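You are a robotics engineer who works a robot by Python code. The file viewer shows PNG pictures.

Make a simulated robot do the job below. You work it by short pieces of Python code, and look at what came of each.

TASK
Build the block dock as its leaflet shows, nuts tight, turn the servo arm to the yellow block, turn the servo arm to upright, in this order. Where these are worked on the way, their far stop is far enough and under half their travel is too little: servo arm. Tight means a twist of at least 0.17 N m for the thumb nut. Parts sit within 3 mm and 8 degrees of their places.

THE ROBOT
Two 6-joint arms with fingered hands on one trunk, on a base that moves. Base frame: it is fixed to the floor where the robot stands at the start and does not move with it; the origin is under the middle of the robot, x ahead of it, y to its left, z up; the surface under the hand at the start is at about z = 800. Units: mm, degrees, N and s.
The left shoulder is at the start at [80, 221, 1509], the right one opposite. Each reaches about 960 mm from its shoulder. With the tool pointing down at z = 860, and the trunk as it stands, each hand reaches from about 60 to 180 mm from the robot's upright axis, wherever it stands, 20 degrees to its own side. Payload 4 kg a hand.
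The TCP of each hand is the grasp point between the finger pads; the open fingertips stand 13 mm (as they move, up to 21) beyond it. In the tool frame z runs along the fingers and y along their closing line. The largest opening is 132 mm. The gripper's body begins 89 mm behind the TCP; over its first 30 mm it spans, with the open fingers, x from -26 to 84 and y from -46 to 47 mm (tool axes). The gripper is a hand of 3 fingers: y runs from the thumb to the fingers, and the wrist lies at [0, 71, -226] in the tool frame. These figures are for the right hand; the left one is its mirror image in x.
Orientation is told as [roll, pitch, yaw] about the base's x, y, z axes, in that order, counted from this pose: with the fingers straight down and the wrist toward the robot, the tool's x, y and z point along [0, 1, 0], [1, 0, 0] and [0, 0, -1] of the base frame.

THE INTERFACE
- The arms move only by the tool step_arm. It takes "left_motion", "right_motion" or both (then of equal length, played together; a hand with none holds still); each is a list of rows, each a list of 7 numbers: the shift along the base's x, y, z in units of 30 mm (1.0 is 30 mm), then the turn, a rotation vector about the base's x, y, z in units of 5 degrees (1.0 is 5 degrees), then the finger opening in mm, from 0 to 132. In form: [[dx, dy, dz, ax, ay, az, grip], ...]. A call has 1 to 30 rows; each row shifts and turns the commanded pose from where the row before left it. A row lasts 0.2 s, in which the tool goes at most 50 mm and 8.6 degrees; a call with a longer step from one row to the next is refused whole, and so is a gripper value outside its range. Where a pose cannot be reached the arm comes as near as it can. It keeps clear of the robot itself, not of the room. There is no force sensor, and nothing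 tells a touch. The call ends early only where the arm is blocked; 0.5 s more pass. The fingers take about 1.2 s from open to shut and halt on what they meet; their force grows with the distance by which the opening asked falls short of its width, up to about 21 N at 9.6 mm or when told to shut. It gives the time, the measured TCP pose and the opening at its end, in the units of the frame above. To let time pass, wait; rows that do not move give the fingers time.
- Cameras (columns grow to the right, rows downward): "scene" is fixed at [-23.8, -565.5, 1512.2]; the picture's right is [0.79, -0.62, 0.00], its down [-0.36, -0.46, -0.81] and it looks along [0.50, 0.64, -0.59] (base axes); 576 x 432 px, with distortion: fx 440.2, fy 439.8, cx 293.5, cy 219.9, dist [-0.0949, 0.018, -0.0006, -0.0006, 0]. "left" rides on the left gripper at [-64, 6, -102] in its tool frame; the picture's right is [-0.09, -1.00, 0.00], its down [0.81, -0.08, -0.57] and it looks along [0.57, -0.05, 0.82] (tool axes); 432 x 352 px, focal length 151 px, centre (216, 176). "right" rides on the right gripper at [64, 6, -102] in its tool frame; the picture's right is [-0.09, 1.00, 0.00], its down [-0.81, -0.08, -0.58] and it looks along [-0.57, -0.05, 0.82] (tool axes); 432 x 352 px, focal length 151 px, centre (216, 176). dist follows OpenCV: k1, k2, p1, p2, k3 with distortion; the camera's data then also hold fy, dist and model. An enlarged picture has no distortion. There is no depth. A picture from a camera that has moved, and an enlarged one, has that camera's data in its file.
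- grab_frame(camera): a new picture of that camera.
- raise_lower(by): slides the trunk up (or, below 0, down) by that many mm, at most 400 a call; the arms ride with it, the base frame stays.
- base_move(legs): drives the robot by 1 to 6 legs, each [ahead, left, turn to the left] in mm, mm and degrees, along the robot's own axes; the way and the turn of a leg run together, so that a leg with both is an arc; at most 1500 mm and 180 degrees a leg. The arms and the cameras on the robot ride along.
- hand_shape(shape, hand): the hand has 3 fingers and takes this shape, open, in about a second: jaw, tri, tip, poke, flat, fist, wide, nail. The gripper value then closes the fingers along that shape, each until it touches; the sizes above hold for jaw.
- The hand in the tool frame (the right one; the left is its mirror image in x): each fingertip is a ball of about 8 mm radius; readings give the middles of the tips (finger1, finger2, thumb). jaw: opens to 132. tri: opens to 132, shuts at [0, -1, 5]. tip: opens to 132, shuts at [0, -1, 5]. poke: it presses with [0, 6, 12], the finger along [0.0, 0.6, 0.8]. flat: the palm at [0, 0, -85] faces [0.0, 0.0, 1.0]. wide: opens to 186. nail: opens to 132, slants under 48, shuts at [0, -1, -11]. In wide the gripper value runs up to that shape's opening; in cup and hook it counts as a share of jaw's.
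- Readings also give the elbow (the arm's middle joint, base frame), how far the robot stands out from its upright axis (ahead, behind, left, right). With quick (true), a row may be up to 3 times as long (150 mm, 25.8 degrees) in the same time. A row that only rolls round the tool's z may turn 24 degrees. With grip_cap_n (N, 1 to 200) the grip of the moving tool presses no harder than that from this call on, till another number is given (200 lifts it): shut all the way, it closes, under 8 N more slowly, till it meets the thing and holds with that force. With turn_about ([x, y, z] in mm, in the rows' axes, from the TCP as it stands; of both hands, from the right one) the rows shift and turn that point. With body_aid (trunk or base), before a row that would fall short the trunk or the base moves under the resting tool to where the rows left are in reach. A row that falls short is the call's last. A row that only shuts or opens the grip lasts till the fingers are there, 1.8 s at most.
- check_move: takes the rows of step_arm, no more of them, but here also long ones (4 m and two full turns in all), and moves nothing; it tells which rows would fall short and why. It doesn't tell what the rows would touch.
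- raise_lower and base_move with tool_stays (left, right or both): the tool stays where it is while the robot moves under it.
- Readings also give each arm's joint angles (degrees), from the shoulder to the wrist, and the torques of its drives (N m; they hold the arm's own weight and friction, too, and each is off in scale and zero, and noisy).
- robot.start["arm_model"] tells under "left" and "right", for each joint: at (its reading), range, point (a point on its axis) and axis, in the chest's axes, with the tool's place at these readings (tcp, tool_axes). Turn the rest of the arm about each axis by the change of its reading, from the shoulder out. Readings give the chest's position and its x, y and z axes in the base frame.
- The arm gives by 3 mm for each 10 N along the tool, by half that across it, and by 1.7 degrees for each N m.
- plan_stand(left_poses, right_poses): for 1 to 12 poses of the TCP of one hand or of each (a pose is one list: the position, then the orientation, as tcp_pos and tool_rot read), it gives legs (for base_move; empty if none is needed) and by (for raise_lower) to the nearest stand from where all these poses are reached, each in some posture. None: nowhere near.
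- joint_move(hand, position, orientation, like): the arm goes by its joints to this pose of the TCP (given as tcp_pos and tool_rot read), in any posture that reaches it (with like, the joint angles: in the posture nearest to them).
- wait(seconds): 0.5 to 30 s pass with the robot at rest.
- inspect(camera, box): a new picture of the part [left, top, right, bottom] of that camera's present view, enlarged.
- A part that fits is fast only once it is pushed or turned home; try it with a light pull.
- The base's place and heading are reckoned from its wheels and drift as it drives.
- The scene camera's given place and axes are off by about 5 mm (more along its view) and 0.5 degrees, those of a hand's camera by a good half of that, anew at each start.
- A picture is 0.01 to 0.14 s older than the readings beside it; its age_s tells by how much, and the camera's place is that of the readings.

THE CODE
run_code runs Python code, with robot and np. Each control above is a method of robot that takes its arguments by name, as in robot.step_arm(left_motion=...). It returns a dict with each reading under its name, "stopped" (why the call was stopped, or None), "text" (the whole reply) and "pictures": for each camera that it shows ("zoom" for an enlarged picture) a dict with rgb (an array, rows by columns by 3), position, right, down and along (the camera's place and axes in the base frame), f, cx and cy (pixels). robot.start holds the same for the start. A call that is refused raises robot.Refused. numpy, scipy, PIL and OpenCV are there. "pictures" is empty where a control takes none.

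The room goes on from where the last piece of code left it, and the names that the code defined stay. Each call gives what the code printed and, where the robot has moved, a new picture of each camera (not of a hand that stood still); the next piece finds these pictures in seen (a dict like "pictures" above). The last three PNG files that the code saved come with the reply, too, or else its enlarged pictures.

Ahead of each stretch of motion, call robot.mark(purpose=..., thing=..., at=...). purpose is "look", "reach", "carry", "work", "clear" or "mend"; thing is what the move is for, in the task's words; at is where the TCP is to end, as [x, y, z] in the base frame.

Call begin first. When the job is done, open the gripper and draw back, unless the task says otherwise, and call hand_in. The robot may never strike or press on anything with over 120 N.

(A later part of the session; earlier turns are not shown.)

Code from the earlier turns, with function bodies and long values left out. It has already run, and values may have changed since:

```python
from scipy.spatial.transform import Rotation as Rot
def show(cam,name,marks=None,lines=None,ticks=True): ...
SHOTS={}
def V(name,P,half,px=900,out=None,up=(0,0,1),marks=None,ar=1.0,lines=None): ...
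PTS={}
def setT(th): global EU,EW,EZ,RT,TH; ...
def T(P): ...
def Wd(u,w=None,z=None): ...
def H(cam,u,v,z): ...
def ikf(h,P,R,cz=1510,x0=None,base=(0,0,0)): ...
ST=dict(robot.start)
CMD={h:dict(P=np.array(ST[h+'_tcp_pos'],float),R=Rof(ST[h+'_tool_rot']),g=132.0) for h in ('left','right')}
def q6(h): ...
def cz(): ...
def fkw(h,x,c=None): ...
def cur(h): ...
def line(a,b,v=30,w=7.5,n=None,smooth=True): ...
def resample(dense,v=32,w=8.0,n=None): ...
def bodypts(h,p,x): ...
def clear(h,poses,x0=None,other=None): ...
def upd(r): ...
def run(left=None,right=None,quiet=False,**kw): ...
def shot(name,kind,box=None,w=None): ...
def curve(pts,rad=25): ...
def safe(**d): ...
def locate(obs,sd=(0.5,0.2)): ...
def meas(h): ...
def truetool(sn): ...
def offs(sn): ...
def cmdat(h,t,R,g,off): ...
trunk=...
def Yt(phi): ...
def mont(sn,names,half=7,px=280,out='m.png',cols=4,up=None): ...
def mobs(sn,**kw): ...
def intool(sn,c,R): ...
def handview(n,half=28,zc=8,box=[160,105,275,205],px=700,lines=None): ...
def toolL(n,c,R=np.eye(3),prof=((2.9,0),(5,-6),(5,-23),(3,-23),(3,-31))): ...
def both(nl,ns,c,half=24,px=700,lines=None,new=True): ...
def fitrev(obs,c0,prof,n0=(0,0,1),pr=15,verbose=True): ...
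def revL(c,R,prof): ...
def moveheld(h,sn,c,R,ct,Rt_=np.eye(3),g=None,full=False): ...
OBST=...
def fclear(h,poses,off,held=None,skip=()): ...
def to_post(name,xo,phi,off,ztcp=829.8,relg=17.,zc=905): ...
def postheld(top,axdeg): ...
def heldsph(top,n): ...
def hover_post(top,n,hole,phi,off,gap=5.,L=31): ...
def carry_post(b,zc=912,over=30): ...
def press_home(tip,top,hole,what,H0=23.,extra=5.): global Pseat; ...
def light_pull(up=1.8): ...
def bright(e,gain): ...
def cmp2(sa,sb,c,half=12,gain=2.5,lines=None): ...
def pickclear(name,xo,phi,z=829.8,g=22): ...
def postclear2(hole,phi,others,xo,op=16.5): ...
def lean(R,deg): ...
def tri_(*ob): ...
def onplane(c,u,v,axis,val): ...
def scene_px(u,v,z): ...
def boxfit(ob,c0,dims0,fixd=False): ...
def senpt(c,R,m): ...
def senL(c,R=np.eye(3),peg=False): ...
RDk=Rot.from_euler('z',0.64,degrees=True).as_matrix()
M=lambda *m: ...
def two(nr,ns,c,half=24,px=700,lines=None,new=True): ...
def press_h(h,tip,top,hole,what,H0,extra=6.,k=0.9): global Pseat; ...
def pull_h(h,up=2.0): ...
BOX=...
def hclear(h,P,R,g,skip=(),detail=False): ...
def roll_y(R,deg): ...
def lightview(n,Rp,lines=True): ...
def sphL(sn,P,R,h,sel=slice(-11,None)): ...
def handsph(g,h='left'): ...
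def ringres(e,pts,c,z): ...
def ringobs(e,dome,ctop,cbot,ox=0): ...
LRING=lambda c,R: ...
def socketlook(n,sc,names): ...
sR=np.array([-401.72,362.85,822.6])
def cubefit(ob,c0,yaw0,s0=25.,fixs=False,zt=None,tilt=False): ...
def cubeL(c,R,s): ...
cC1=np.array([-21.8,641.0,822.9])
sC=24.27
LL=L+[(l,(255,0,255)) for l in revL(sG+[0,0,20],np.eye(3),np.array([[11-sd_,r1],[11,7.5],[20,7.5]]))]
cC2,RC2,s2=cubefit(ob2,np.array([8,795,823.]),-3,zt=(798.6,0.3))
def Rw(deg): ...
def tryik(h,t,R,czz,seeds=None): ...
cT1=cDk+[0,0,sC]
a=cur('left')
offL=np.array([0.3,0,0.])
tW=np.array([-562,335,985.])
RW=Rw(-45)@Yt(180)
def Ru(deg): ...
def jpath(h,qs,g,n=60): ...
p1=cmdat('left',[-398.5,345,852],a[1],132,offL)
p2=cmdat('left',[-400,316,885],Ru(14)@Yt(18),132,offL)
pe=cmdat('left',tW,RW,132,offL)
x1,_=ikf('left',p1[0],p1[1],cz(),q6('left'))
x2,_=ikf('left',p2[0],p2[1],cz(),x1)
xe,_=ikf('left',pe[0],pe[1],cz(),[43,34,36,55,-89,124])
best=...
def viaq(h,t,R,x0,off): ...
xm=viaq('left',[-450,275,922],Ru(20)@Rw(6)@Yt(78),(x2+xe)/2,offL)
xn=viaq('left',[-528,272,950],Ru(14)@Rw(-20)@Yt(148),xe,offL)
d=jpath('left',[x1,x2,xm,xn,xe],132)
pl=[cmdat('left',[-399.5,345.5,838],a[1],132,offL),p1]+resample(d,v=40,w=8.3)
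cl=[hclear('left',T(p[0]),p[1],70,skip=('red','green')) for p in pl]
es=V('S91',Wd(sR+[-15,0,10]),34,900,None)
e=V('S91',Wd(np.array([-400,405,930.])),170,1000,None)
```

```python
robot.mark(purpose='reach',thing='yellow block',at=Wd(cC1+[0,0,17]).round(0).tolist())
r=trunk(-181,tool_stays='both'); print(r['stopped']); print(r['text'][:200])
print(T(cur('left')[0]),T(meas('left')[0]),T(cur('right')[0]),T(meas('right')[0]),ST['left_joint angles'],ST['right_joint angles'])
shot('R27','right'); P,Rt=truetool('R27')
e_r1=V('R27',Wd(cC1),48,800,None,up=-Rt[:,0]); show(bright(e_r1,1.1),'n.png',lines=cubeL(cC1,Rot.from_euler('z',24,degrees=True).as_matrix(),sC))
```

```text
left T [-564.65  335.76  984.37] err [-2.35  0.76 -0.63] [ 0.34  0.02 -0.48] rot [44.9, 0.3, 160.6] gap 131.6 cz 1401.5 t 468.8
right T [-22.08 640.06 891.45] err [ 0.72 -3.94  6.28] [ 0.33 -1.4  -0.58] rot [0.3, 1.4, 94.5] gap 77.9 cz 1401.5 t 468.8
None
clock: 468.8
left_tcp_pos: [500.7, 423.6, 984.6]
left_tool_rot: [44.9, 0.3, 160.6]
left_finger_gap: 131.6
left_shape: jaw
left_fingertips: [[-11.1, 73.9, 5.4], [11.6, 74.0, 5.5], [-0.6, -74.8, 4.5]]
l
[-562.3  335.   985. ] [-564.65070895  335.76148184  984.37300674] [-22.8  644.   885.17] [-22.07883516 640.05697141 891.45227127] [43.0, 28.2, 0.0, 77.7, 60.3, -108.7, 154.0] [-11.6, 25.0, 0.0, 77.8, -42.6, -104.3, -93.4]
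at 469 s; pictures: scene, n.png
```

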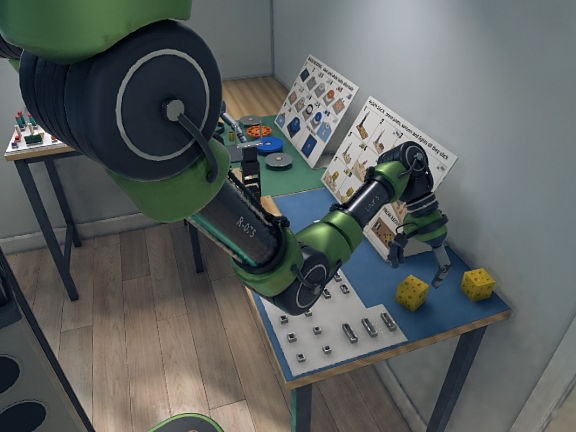

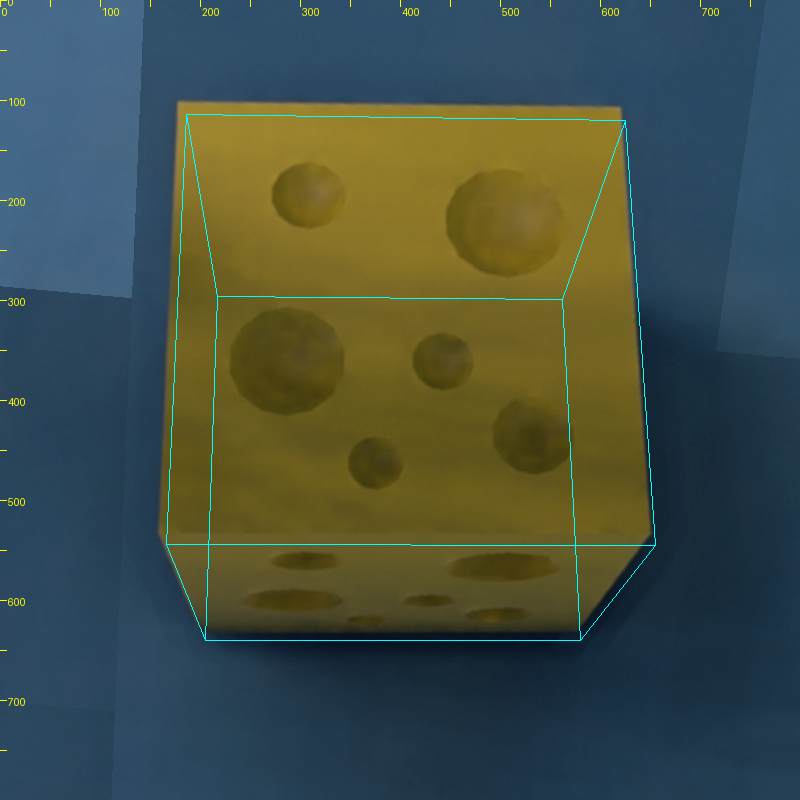

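```python
ob1=[(e_r1,177,101,(-1,1,1)),(e_r1,621,107,(1,1,1)),(e_r1,158,532,(-1,-1,1)),(e_r1,651,535,(1,-1,1)),(e_r1,204,634,(-1,-1,-1)),(e_r1,580,634,(1,-1,-1))]
c1r,R1r,_=cubefit(ob1,cC1,24,s0=sC,fixs=True,tilt=True)
def goto_true(h,sn,Pw,Rw_,g):
    """commanded pose that puts the true tool (as seen in shot sn) at Pw (base frame) with rotation Rw_"""
    P,Rt=truetool(sn); a=cur(h); return (a[0]+Pw-P,Rw_@Rt.T@a[1],float(g))
Rgoal=RT@R1r@RT.T@Yt(90)
tg=goto_true('right','R27',Wd(c1r)-Rgoal@np.array([0,0,18.0]),Rgoal,66); a=cur('right')
print(T(tg[0]-a[0]),np.degrees(T(Rot.from_matrix(tg[1]@a[1].T).as_rotvec())))
path=[(a[0]+(tg[0]-a[0])*np.array([fx,fx,fz]),line(a,tg,n=10,smooth=False)[int(fx*10)-1][1],g) for fx,fz,g in ((0.5,0.12,76),(1,0.4,74),(1,0.7,70),(1,0.92,68),(1,1,66))]
robot.mark(purpose='reach',thing='yellow block',at=tg[0].round(0).tolist())
if safe(right=path):
    run(right=path)
    shot('R28','right',[150,80,290,220]); P,Rt=truetool('R28')
    e_r1=V('R28',Wd(c1r),52,900,None,up=-Rt[:,0]); show(bright(e_r1,1.1),'n.png',lines=cubeL(c1r,R1r,sC)); print(ST['right_fingertips'])
```

```text
centre [-22.49 641.34 824.65] yaw 23.86 tilt [-0.21 -0.65] half 24.27 sd [0.1  0.16 0.4  0.18 0.   0.25 0.24] res [0.22, 0.09, 0.17, 0.14, 0.14, 0.08]
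[ -0.62745911   1.26168535 -48.80362502] [-0.26748643  0.71705526  0.43350339]
right T [-22.01 640.91 838.72] err [ 1.42 -4.35  2.35] [ 0.41 -1.27 -0.45] rot [0.1, 0.7, 95.0] gap 65.4 cz 1401.5 t 470.8
[[11.5, 41.0, 5.6], [-12.6, 41.2, 5.4], [-0.3, -42.1, 4.3]]
at 471 s; pictures: scene, right, n.png
```

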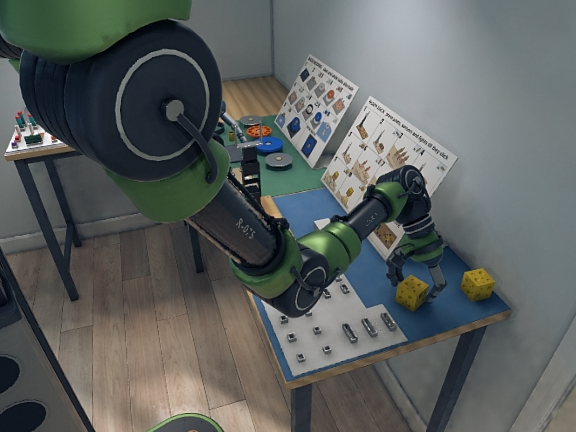

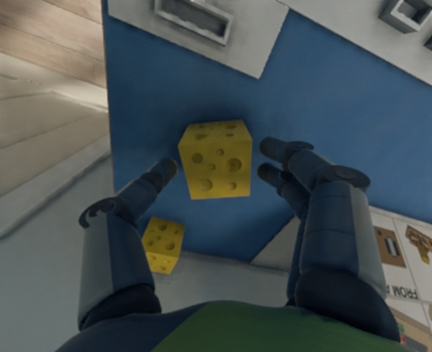

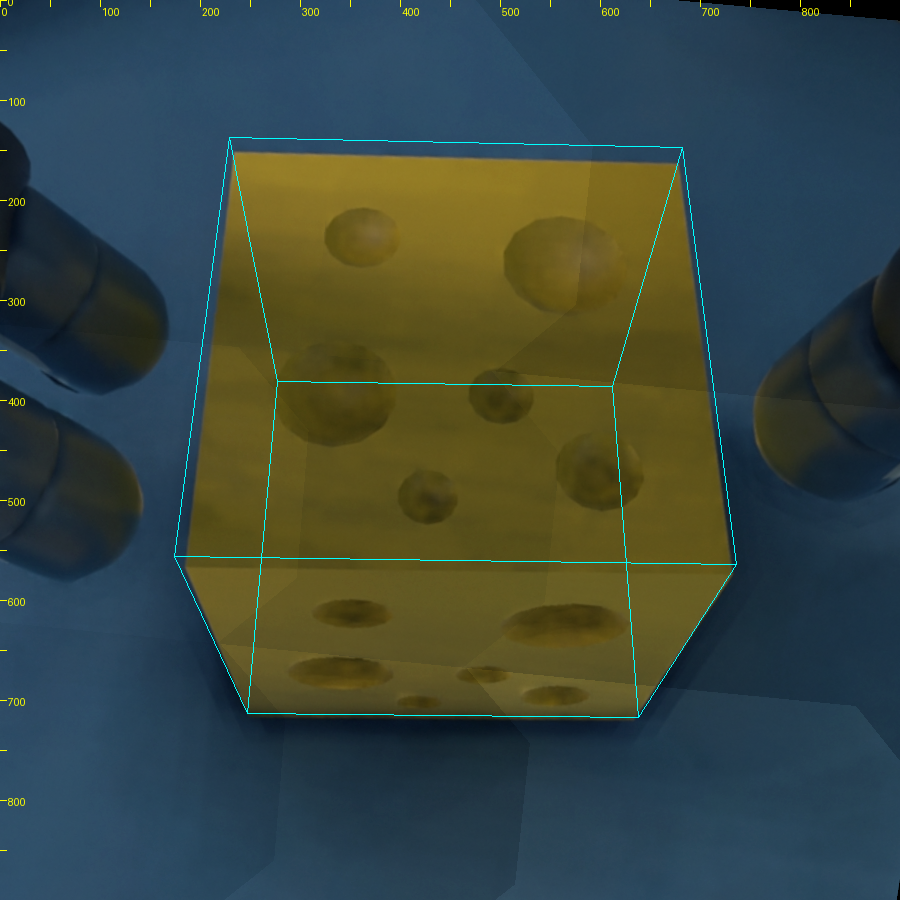

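```python
ob1=[(e_r1,234,152,(-1,1,1)),(e_r1,678,164,(1,1,1)),(e_r1,184,567,(-1,-1,1)),(e_r1,732,575,(1,-1,1)),(e_r1,251,717,(-1,-1,-1)),(e_r1,636,720,(1,-1,-1))]
c1r,R1r,_=cubefit(ob1,cC1,24,s0=sC,fixs=True,tilt=True)
intool('R28',c1r,R1r); P,Rt=truetool('R28'); print(T(P))
```

```text
centre [-22.46 641.67 821.98] yaw 24.01 tilt [ 0.01 -0.43] half 24.27 sd [0.1  0.15 0.27 0.19 0.   0.23 0.24] res [0.08, 0.13, 0.05, 0.06, 0.02, 0.11]
in tool [-0.91  0.27 16.73] axis [ 0.1 -0.1]
[-22.00635429 640.90819025 838.71522338]
at 471 s; pictures: none, as the robot has not moved
```

```python
a=cur('right')
run(right=[(a[0],a[1],0.)],grip_cap_n=16); print(ST['right_fingertips'])
shot('R29','right',[150,80,290,220]); P,Rt=truetool('R29')
e_r1=V('R29',Wd(c1r),52,900,None,up=-Rt[:,0]); show(bright(e_r1,1.2),'n.png',lines=cubeL(c1r,R1r,sC))
print(T(P))
```

```text
right T [-21.91 640.92 838.6 ] err [ 1.52 -4.34  2.24] [ 0.4  -1.27 -0.45] rot [0.1, 0.7, 95.0] gap 44.2 cz 1401.5 t 472.4
[[12.0, 31.1, 4.4], [-12.6, 31.3, 5.1], [0.0, -28.2, 3.2]]
[-21.91177779 640.921303   838.60358783]
at 472 s; pictures: scene, right, n.png
```

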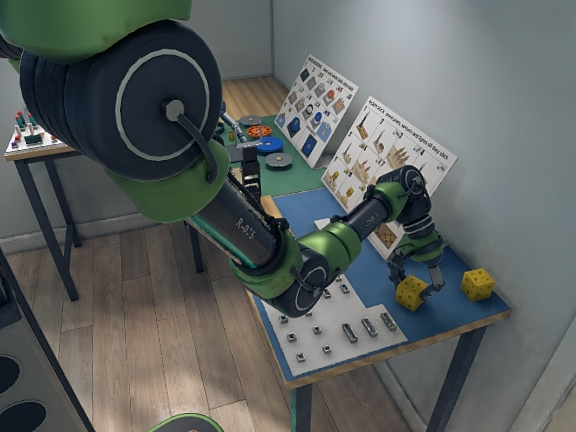

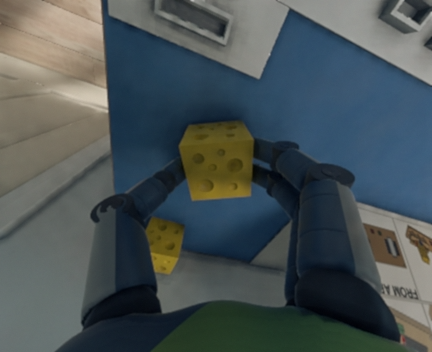

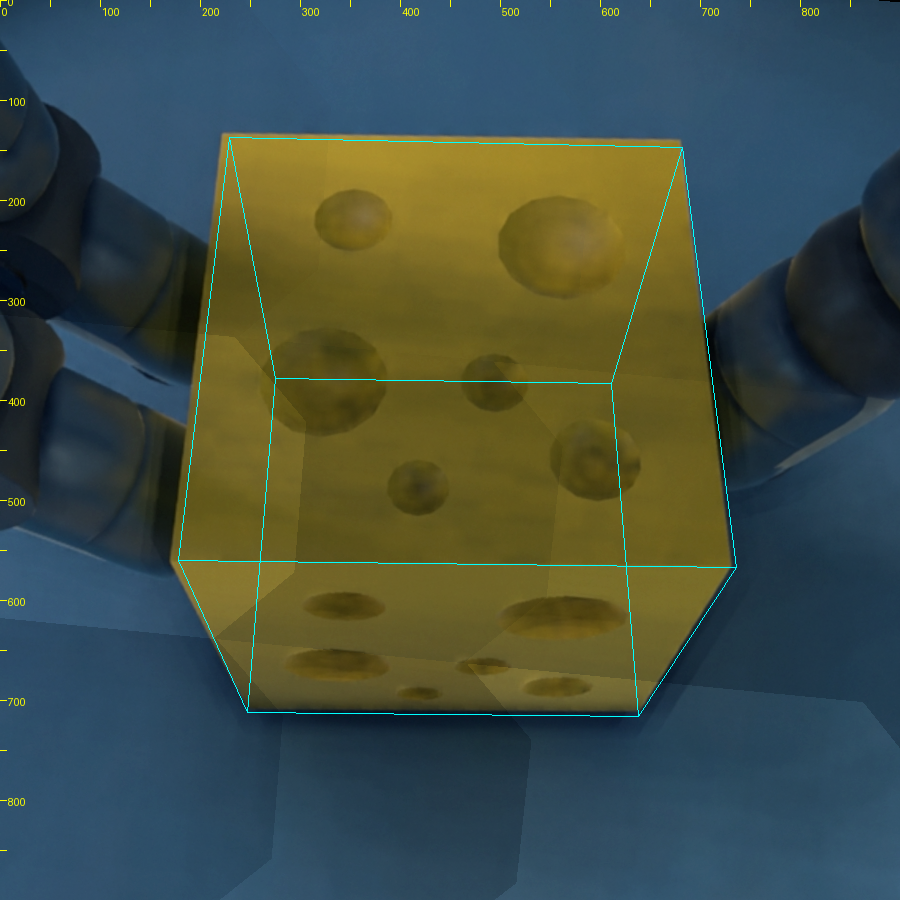

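```python
ob1=[(e_r1,222,133,(-1,1,1)),(e_r1,681,141,(1,1,1)),(e_r1,170,563,(-1,-1,1)),(e_r1,732,567,(1,-1,1)),(e_r1,245,710,(-1,-1,-1)),(e_r1,635,712,(1,-1,-1))]
c1r,R1r,_=cubefit(ob1,cC1,24,s0=sC,fixs=True,tilt=True); intool('R29',c1r,R1r)
Rfin=RDk@Rot.from_euler('z',90,degrees=True).as_matrix()
tgt=moveheld('right','R29',c1r,R1r,cT1+[0,0,31],Rfin,full=True); print(T(tgt[0]))
a=cur('right'); mid=line(a,tgt,n=10,smooth=False)
def at(t,R,g=0.): return (Wd(np.array(t,float)),R,float(g))
t0=T(a[0]); t1=T(tgt[0])
pts=[a,at(t0+[0,-2,35],a[1]),at([-95,565,925],mid[2][1]),at([-230,455,942],mid[7][1]),at([t1[0]+6,t1[1]+4,t1[2]+12],tgt[1]),tgt]
pr=resample(curve(pts,rad=[15,60,60,12]),v=34,w=7); print(len(pr))
xs=clear('right',pr); print([T(p[0]).round(0).tolist() for p in pr]); print(safe(right=pr))
```

```text
centre [-22.89 641.47 822.83] yaw 24.06 tilt [ 0.75 -0.69] half 24.27 sd [0.1  0.15 0.27 0.2  0.   0.23 0.25] res [0.03, 0.11, 0.06, 0.08, 0.09, 0.13]
in tool [-0.93  0.82 15.77] axis [0.9 0.1]
[-306.09518933  410.39793233  923.48897292]
15
right 15 rows {'servo': 107, 'leaf': 85, 'low': 834, 'arm': 163} end q [ -49.   25.   84.  -35.  -91. -120.]  []
[[-23.0, 645.0, 847.0], [-26.0, 641.0, 870.0], [-44.0, 621.0, 887.0], [-63.0, 600.0, 901.0], [-83.0, 579.0, 913.0], [-105.0, 558.0, 923.0], [-129.0, 538.0, 929.0], [-153.0, 518.0, 932.0], [-177.0, 498.0, 935.0], [-202.0, 478.0, 938.0], [-227.0, 459.0, 940.0], [-253.0, 442.0, 940.0], [-281.0, 426.0, 937.0], [-300.0, 414.0, 932.0], [-306.0, 410.0, 923.0]]
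True
at 472 s; pictures: scene
```

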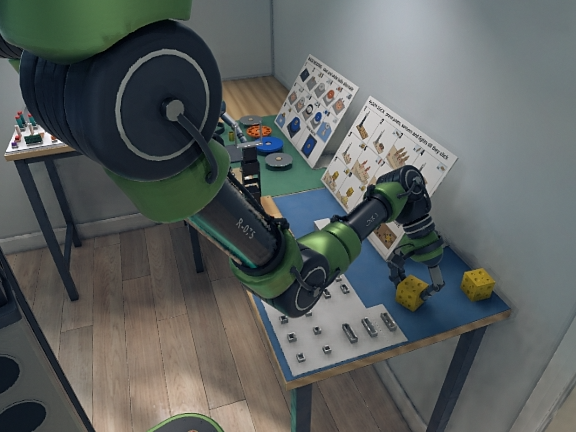

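```python
robot.mark(purpose='carry',thing='yellow block',at=(tgt[0]-[0,0,31]).round(0).tolist())
run(right=pr); print(ST['right_fingertips'])
shot('R30','right',[110,20,330,230]); P,Rt=truetool('R30')
cE=T(P+Rt@np.array([-0.93,0.82,15.77]))
e30=V('R30',Wd(cE+[10,0,-12]),58,1000,None,up=-Rt[:,0]); show(bright(e30,1.2),'p.png',lines=cubeL(cE,RDk,sC),marks=[Wd(OBST[k][0]*[1,1,0]+[0,0,877.7]) for k in ('P_h3','P_h4')]+[PTS['boltR']])
shot('L122','left',[190,90,290,190])
el=V('L122',Wd(cT1+[0,0,10]),60,800,None); show(bright(el,1.2),'n.png')
```

```text
right T [-303.38  405.    926.12] err [ 2.71 -5.4   2.63] [ 1.25 -0.41 -0.44] rot [1.1, -0.2, 161.7] gap 44.3 cz 1401.4 t 476.0
[[12.5, 30.0, 5.2], [-12.6, 29.7, 5.3], [0.2, -30.6, 2.7]]
at 476 s; pictures: scene, right, p.png, n.png
```

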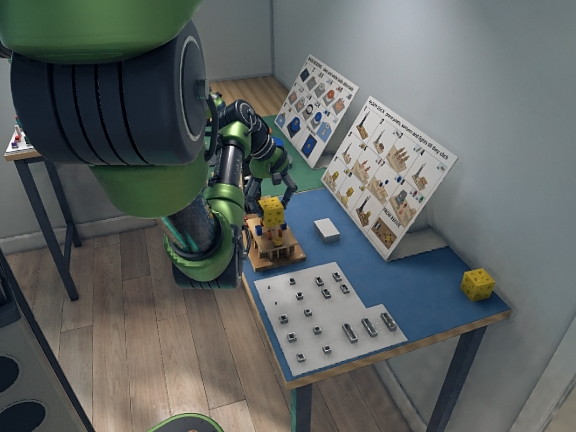

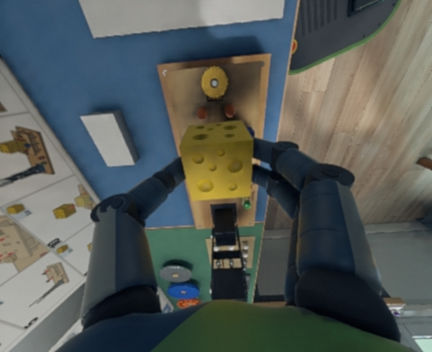

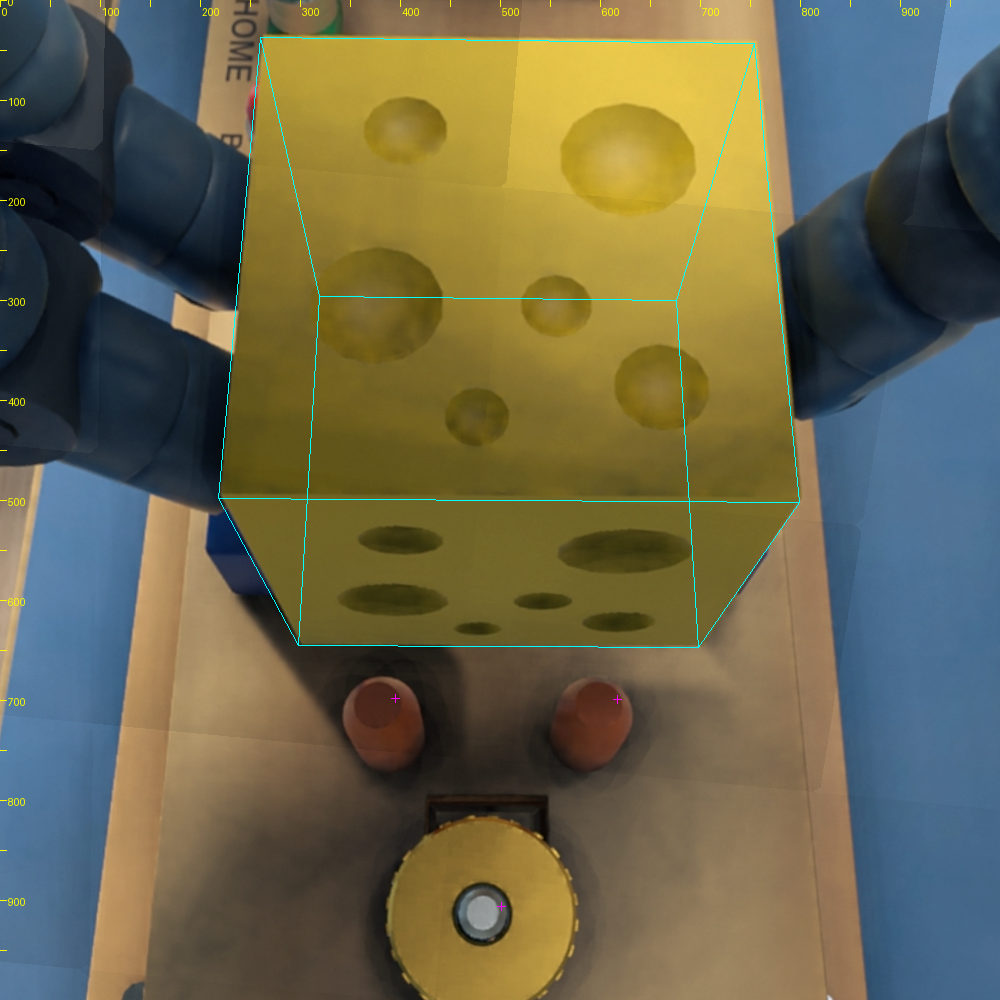

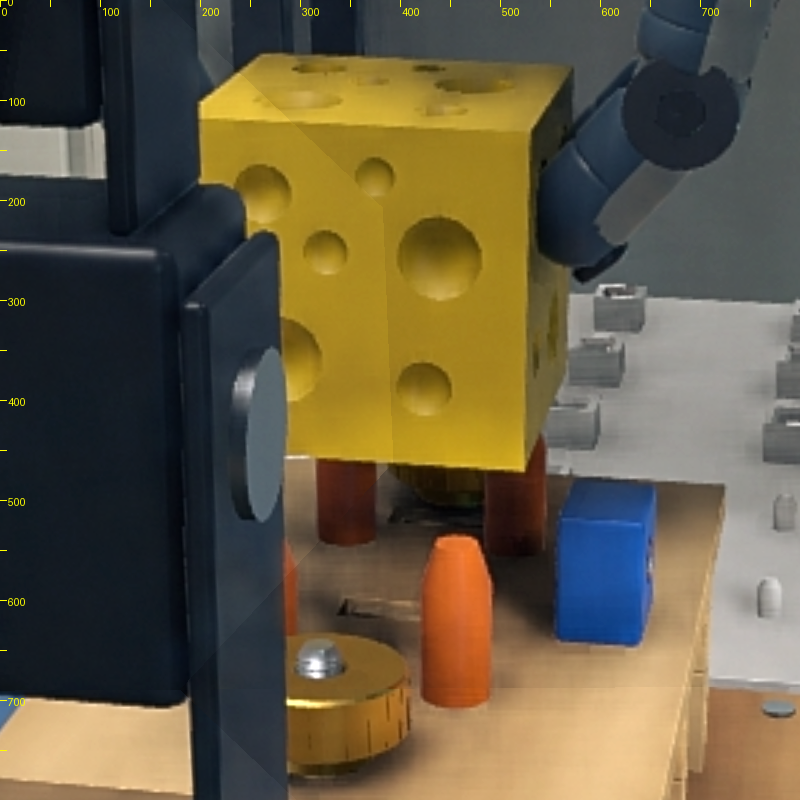

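```python
shot('R30b','right',[130,30,300,240])
SHOTS['R30b']['pos']=SHOTS['R30']['pos']; SHOTS['R30b']['R']=SHOTS['R30']['R']
mont('R30',['boltR','rv_pp','rv_pm','rv_mp','rv_mm'],half=9,px=260,cols=5)
shot('S92','scene',[245,185,305,255],w=60)
es=V('S92',Wd(cT1+[0,0,18]),62,1000,None); show(bright(es,1.3),'p.png',lines=cubeL(cE,RDk,sC),marks=[Wd(OBST[k][0]*[1,1,0]+[0,0,877.7]) for k in ('P_h3','P_h4')]+[PTS['boltR']])
```

```text
at 476 s; pictures: m.png, p.png
```

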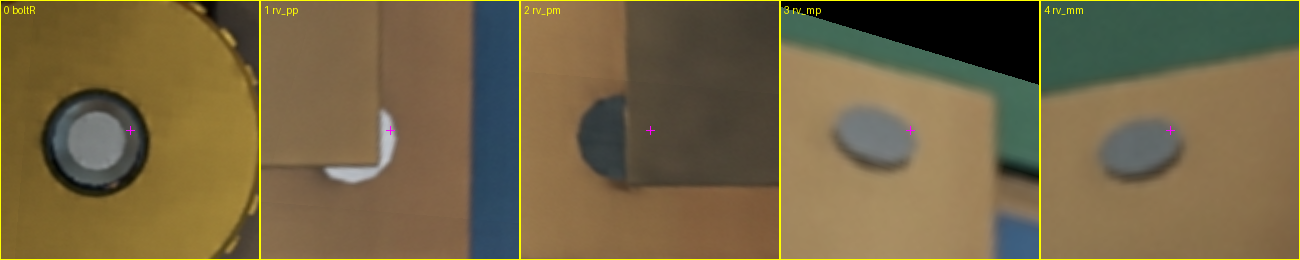

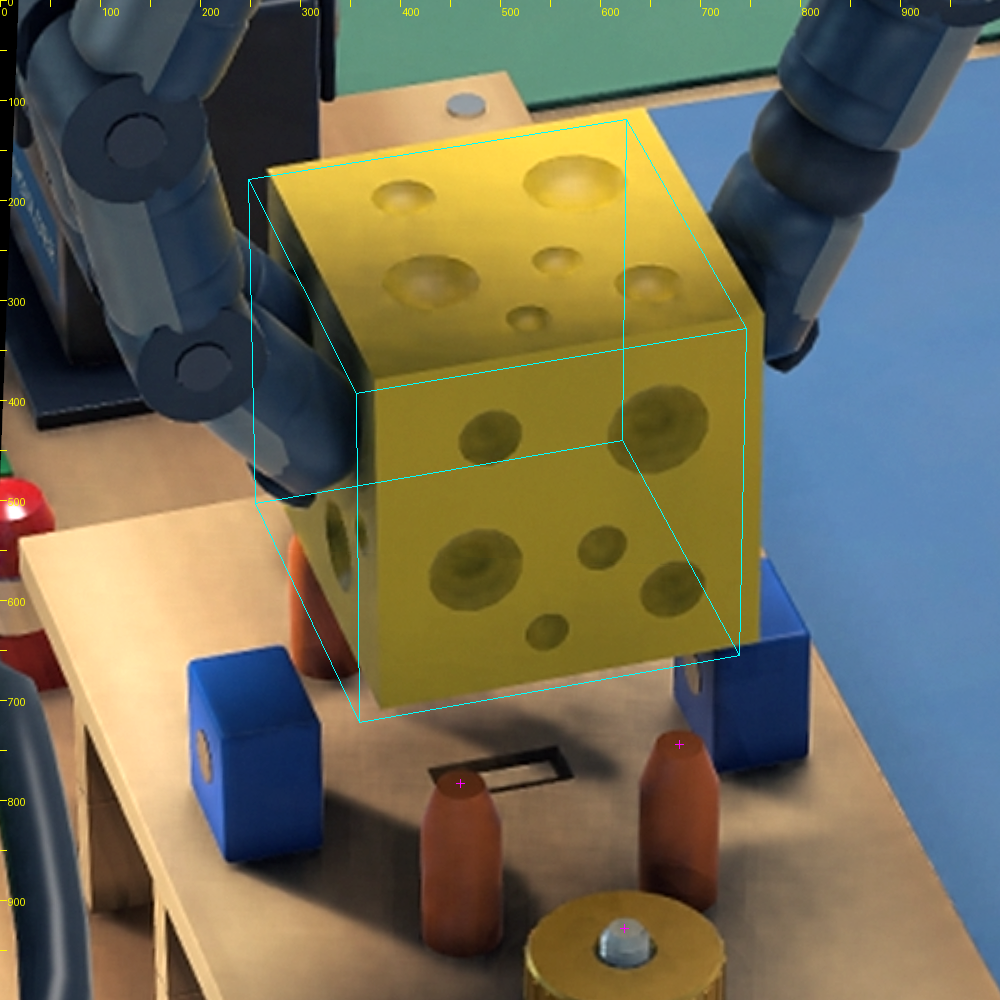

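```python
obs=mobs('R30',c0=(95,140),c1=(353,138),c2=(620,138),c3=(876,135),c4=(1141,148))
obs+=[(e30,378,704,OBST['P_h4'][0]*[1,1,0]+[0,0,877.7]),(e30,598,704,OBST['P_h3'][0]*[1,1,0]+[0,0,877.7])]
locate(obs,sd=(2.0,0.4)); offR=offs('R30')
obH=[(e30,260,36,(-1,-1,1)),(e30,756,41,(-1,1,1)),(e30,219,494,(1,-1,1)),(e30,799,499,(1,1,1)),(e30,297,646,(1,-1,-1)),(e30,699,647,(1,1,-1))]
obS=[(es,267,169,(-1,-1,1)),(es,644,108,(-1,1,1)),(es,377,381,(1,-1,1)),(es,765,315,(1,1,1)),(es,380,709,(1,-1,-1)),(es,759,642,(1,1,-1))]
cubefit(obH,cT1+[0,0,31],0.6,s0=sC,fixs=True,tilt=True)
cubefit(obS,cT1+[0,0,31],0.6,s0=sC,fixs=True,tilt=True)
cc,Rc_,_=cubefit(obH+obS,cT1+[0,0,31],0.6,s0=sC,fixs=True,tilt=True); print(cT1); intool('R30',cc,Rc_)
# sensors as they stand
for nm,pts_ in (('near inner top',[(281,647),(321,717)]),('far inner',[(716,640)])): print(nm,[H(es,u,v,874.5).round(1) for u,v in pts_])
```

```text
located R30 [-2.2   1.03 -0.16  0.   -0.01 -0.04] res [0.14, 0.08, 0.08, 0.03, 0.02, 0.11, 0.14]
R30 true TCP [-303.96  407.28  926.81] off [ 2.14 -3.12  3.32] rot off [ 1.28 -0.41 -0.41]
centre [-304.66  406.4   911.19] yaw 0.64 tilt [ 0.   -0.33] half 24.27 sd [0.15 0.09 0.27 0.2  0.   0.25 0.23] res [0.12, 0.18, 0.12, 0.13, 0.1, 0.04]
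centre [-306.48  407.24  909.95] yaw 0.82 tilt [ 0.06 -0.06] half 24.27 sd [2.4  0.71 1.69 0.29 0.   0.26 0.33] res [0.1, 0.08, 0.05, 0.0, 0.1, 0.06]
centre [-304.58  406.51  911.3 ] yaw 0.73 tilt [-0.03 -0.26] half 24.27 sd [0.13 0.08 0.16 0.17 0.   0.19 0.19] res [0.14, 0.07, 0.17, 0.31, 0.19, 0.13, 0.14, 0.15, 0.33, 0.14, 0.26, 0.25]
[-305.27  405.19  878.95]
in tool [-0.93  0.71 15.5 ] axis [0.9 0.2]
near inner top [array([-312.7,  378.7,  874.5]), array([-297. ,  379.8,  874.5])]
far inner [array([-299.2,  431.7,  874.5])]
at 476 s; pictures: none, as the robot has not moved
```

```python
ctr=cT1+[0,0.1,0]
seat=moveheld('right','R30',cc,Rc_,ctr,RDk,full=True); a=cur('right'); dz=a[0][2]-seat[0][2]; print(T(seat[0]-a[0]))
path=[(seat[0]+[0,0,z],seat[1],0.) for z in (dz-2.5,dz-7,22.5)]
run(right=path)
shot('S93','scene',[245,185,305,255],w=60); shot('R31','right',[150,30,290,220]); P,Rt=truetool('R31')
es=V('S93',Wd(cT1+[0,0,14]),56,1000,None); show(bright(es,1.3),'p.png',lines=cubeL(ctr+[0,0,22.5],RDk,sC))
e31=V('R31',Wd(ctr+[14,0,10]),58,1000,None,up=-Rt[:,0]); show(bright(e31,1.3),'n.png')
```

```text
[ -0.62404088  -1.23006357 -32.354373  ]
right T [-304.23  406.81  916.66] err [ 2.49 -2.36  3.03] [ 1.33 -0.17 -0.28] rot [0.7, -0.1, 161.7] gap 44.3 cz 1401.4 t 477.1
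at 477 s; pictures: scene, right, p.png, n.png
```

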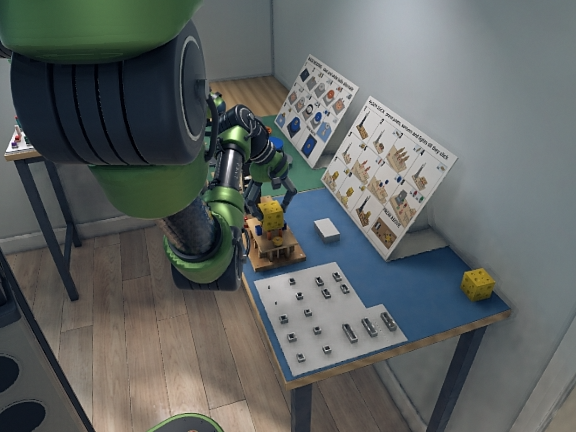

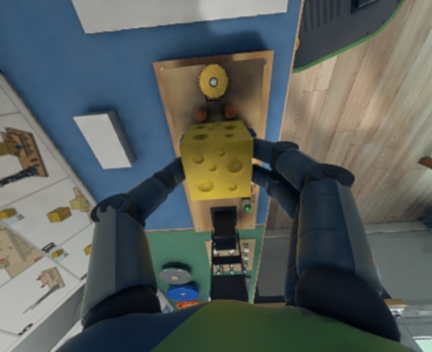

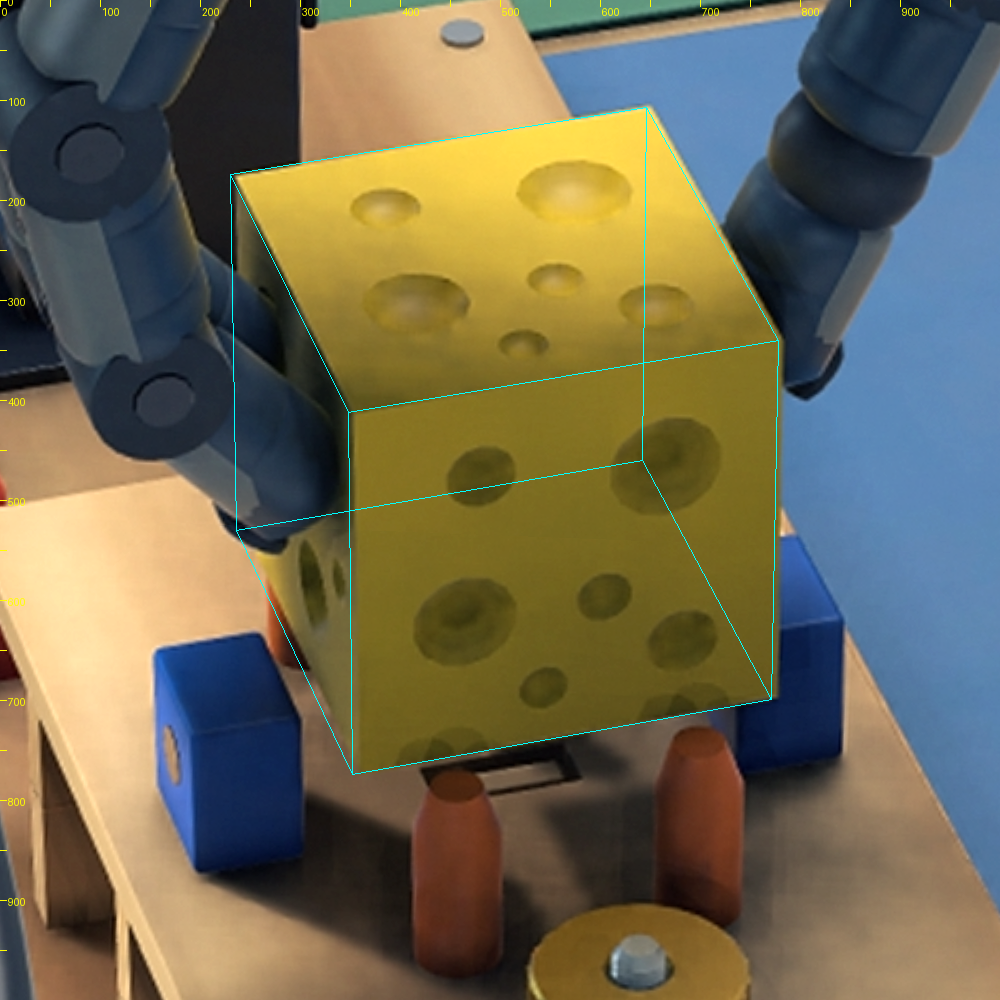

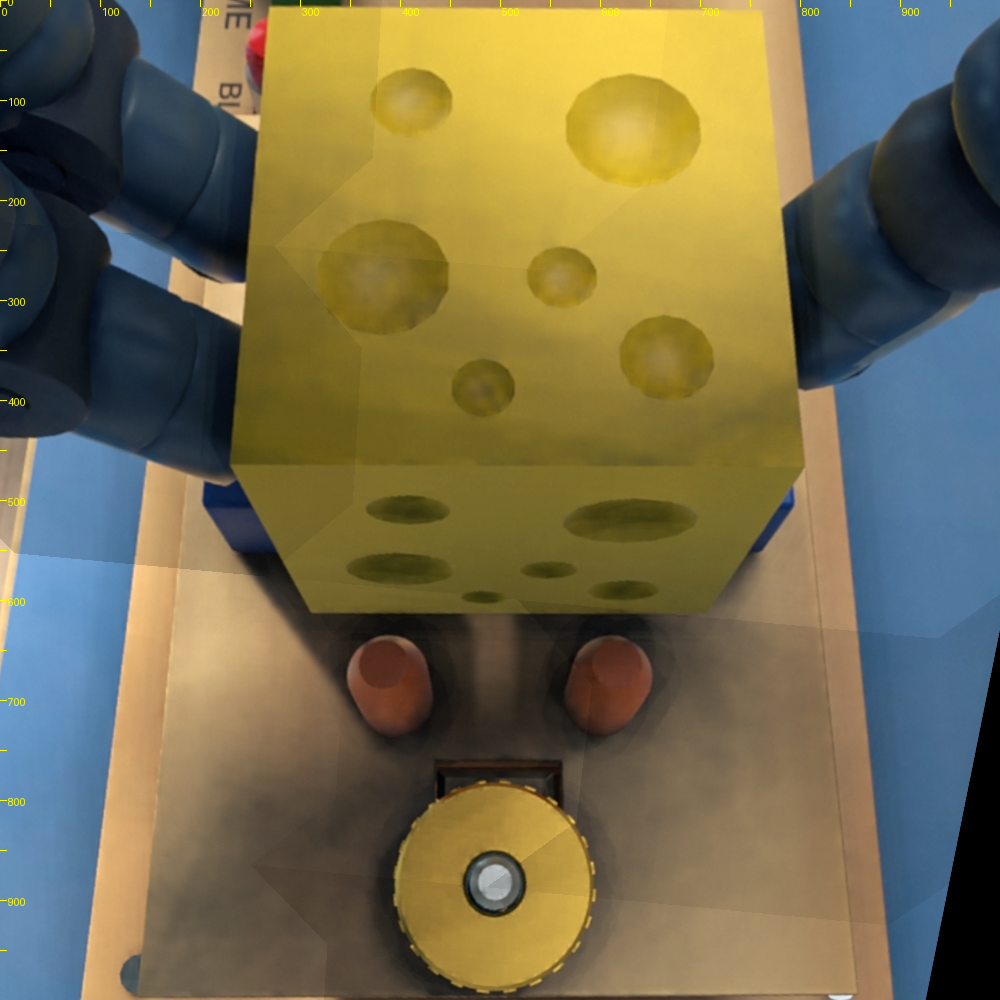

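```python
Ps=seat[0]+Wd(np.array([0,-0.3,0]))
path=[(Ps+[0,0,z],seat[1],0.) for z in (20,15.5,10,5,1.5,-0.5)]
run(right=path); print(ST['right_fingertips'],ST['right_joint torques'])
shot('S94','scene',[245,195,305,260],w=60); shot('R32','right',[150,30,290,220]); P,Rt=truetool('R32')
es=V('S94',Wd(cT1+[0,0,4]),56,1000,None); show(bright(es,1.3),'p.png',lines=cubeL(ctr,RDk,sC))
e32=V('R32',Wd(ctr+[14,0,-6]),58,1000,None,up=-Rt[:,0]); show(bright(e32,1.3),'n.png')
```

```text
right T [-303.97  405.06  893.77] err [ 2.75 -3.81  3.14] [ 1.42 -0.35 -0.3 ] rot [0.7, 0.0, 161.6] gap 44.3 cz 1401.4 t 478.6
[[12.5, 30.0, 5.2], [-12.6, 29.7, 5.3], [0.1, -30.0, 4.1]] [0.0, 14.61, 1.88, 7.56, -0.39, 0.55, -0.03]
at 479 s; pictures: scene, right, p.png, n.png
```

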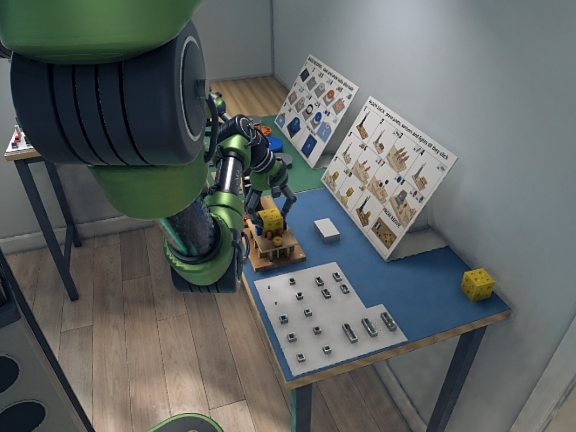

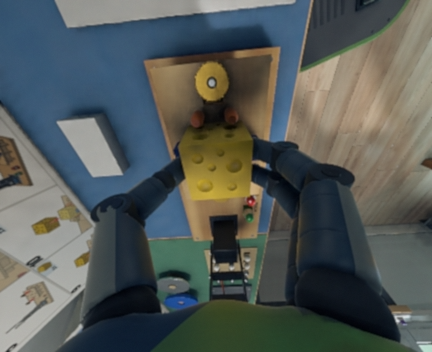

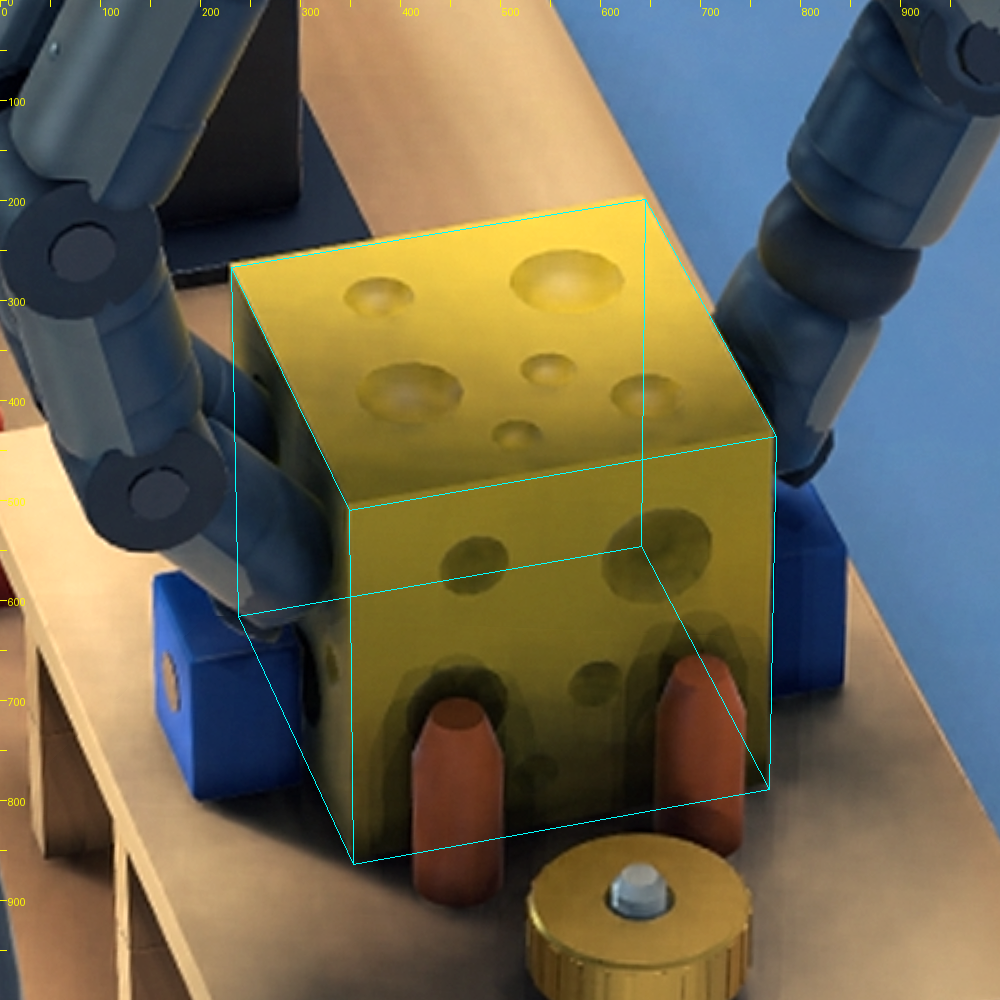

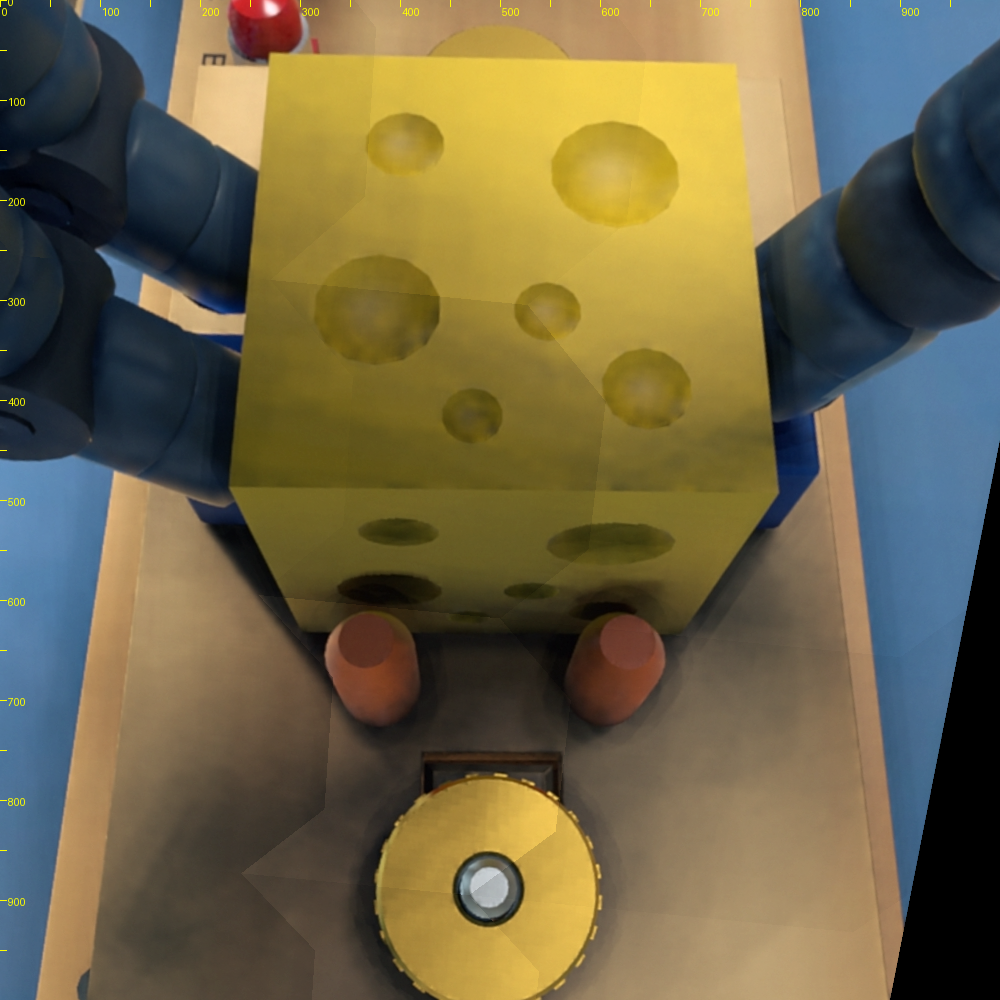

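```python
BOX['cube1']=(list(ctr-25),list(ctr+25))
offR=np.array([1.5,-3.5,2.8]); rotoff=Rot.from_rotvec(np.radians(Wd(np.array([0.4,-1.27,-0.45])))).as_matrix()
a=cur('right')
Rg2=roll_y(Yt(86.2),-30); Rt2=RT.T@Rg2; print(Rt2.round(2))
Pg2=cC2+[0,0,5]-Rt2@np.array([0,0,5.]); Ppre=Pg2-Rt2[:,2]*52; print(Pg2,Ppre)
Rc2=rotoff.T@Rg2; pre=cmdat('right',Ppre,Rc2,72,offR)
rel=[(a[0],a[1],52.),(a[0]+[0,0,1],a[1],62.),(a[0]+[0,0,9],a[1],68.)]
mid=line(a,pre,n=10,smooth=False); t0=T(a[0])
pts=[rel[-1],at(t0+[2,2,45],a[1],70),at([-215,480,950],mid[2][1],72),at([-50,680,925],mid[8][1],72),pre]
pr=rel+resample(curve(pts,rad=[18,60,60]),v=38,w=7.8); print(len(pr))
xs=clear('right',pr); print([(T(p[0]).round(0).tolist()) for p in pr]); print([hclear('right',T(p[0])+offR,p[1],p[2]) for p in pr[2:9]])
W=[(bodypts('right',p,x)[0]@RT)[:,1]+bodypts('right',p,x)[1] for p,x in zip(pr,xs)]; print('max w',max(w.max() for w in W))
print(safe(right=pr))
```

```text
[[-0.06 -1.    0.03]
 [-0.86  0.07  0.5 ]
 [-0.5  -0.   -0.87]]
[  7.8374446  794.16906825 832.14921937] [  6.11432319 768.22623008 877.18254037]
21
right 21 rows {'servo': 107, 'leaf': 44, 'low': 856, 'arm': 157} end q [ -7.  32.  59. -47. -89. -50.]  []
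[[-307.0, 409.0, 891.0], [-307.0, 409.0, 892.0], [-307.0, 409.0, 900.0], [-306.0, 410.0, 912.0], [-298.0, 416.0, 935.0], [-276.0, 433.0, 940.0], [-254.0, 450.0, 944.0], [-232.0, 468.0, 946.0], [-211.0, 488.0, 947.0], [-190.0, 510.0, 946.0], [-170.0, 534.0, 943.0], [-150.0, 559.0, 940.0], [-130.0, 583.0, 937.0], [-109.0, 608.0, 934.0], [-89.0, 632.0, 931.0], [-68.0, 659.0, 926.0], [-48.0, 686.0, 918.0], [-30.0, 714.0, 906.0], [-13.0, 742.0, 891.0], [-1.0, 762.0, 880.0], [5.0, 772.0, 874.0]]
[(8.8, 'cube1'), (9.7, 'cube1'), (22.9, 'cube1'), (25.4, 'cube1'), (28.5, 'cube1'), (35.8, 'cube1'), (45.8, 'cube1')]
max w 796.182433029914
True
at 479 s; pictures: scene
```

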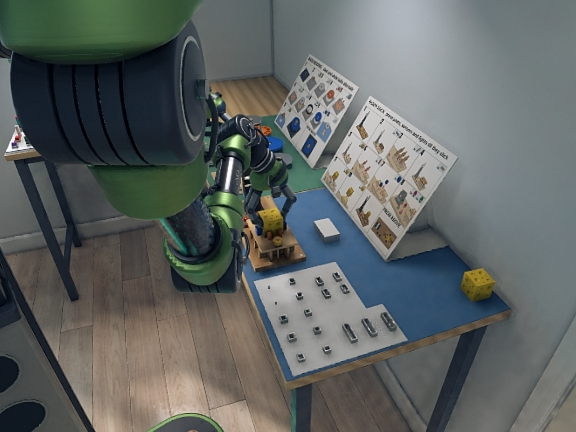

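```python
robot.mark(purpose='clear',thing='yellow block',at=pr[2][0].round(0).tolist())
run(right=pr[:3],quiet=True)
robot.mark(purpose='reach',thing='second yellow block',at=Wd(Pg2).round(0).tolist())
run(right=pr[3:])
shot('R33','right',[140,50,300,220]); P,Rt=truetool('R33')
e33=V('R33',Wd(cC2),50,900,None,up=-Rt[:,0]); show(bright(e33,1.2),'n.png',lines=cubeL(cC2,RC2,sC))
shot('L123','left',[190,90,290,190])
el=V('L123',Wd(cT1+[0,0,5]),60,800,None); show(bright(el,1.2),'p.png')
```

```text
right T [  6.33 765.94 878.49] err [ 1.72 -5.79  4.11] [-0.17 -0.88 -0.79] rot [-29.4, -0.4, 66.9] gap 70.9 cz 1400.4 t 484.7
at 485 s; pictures: scene, right, n.png, p.png
```

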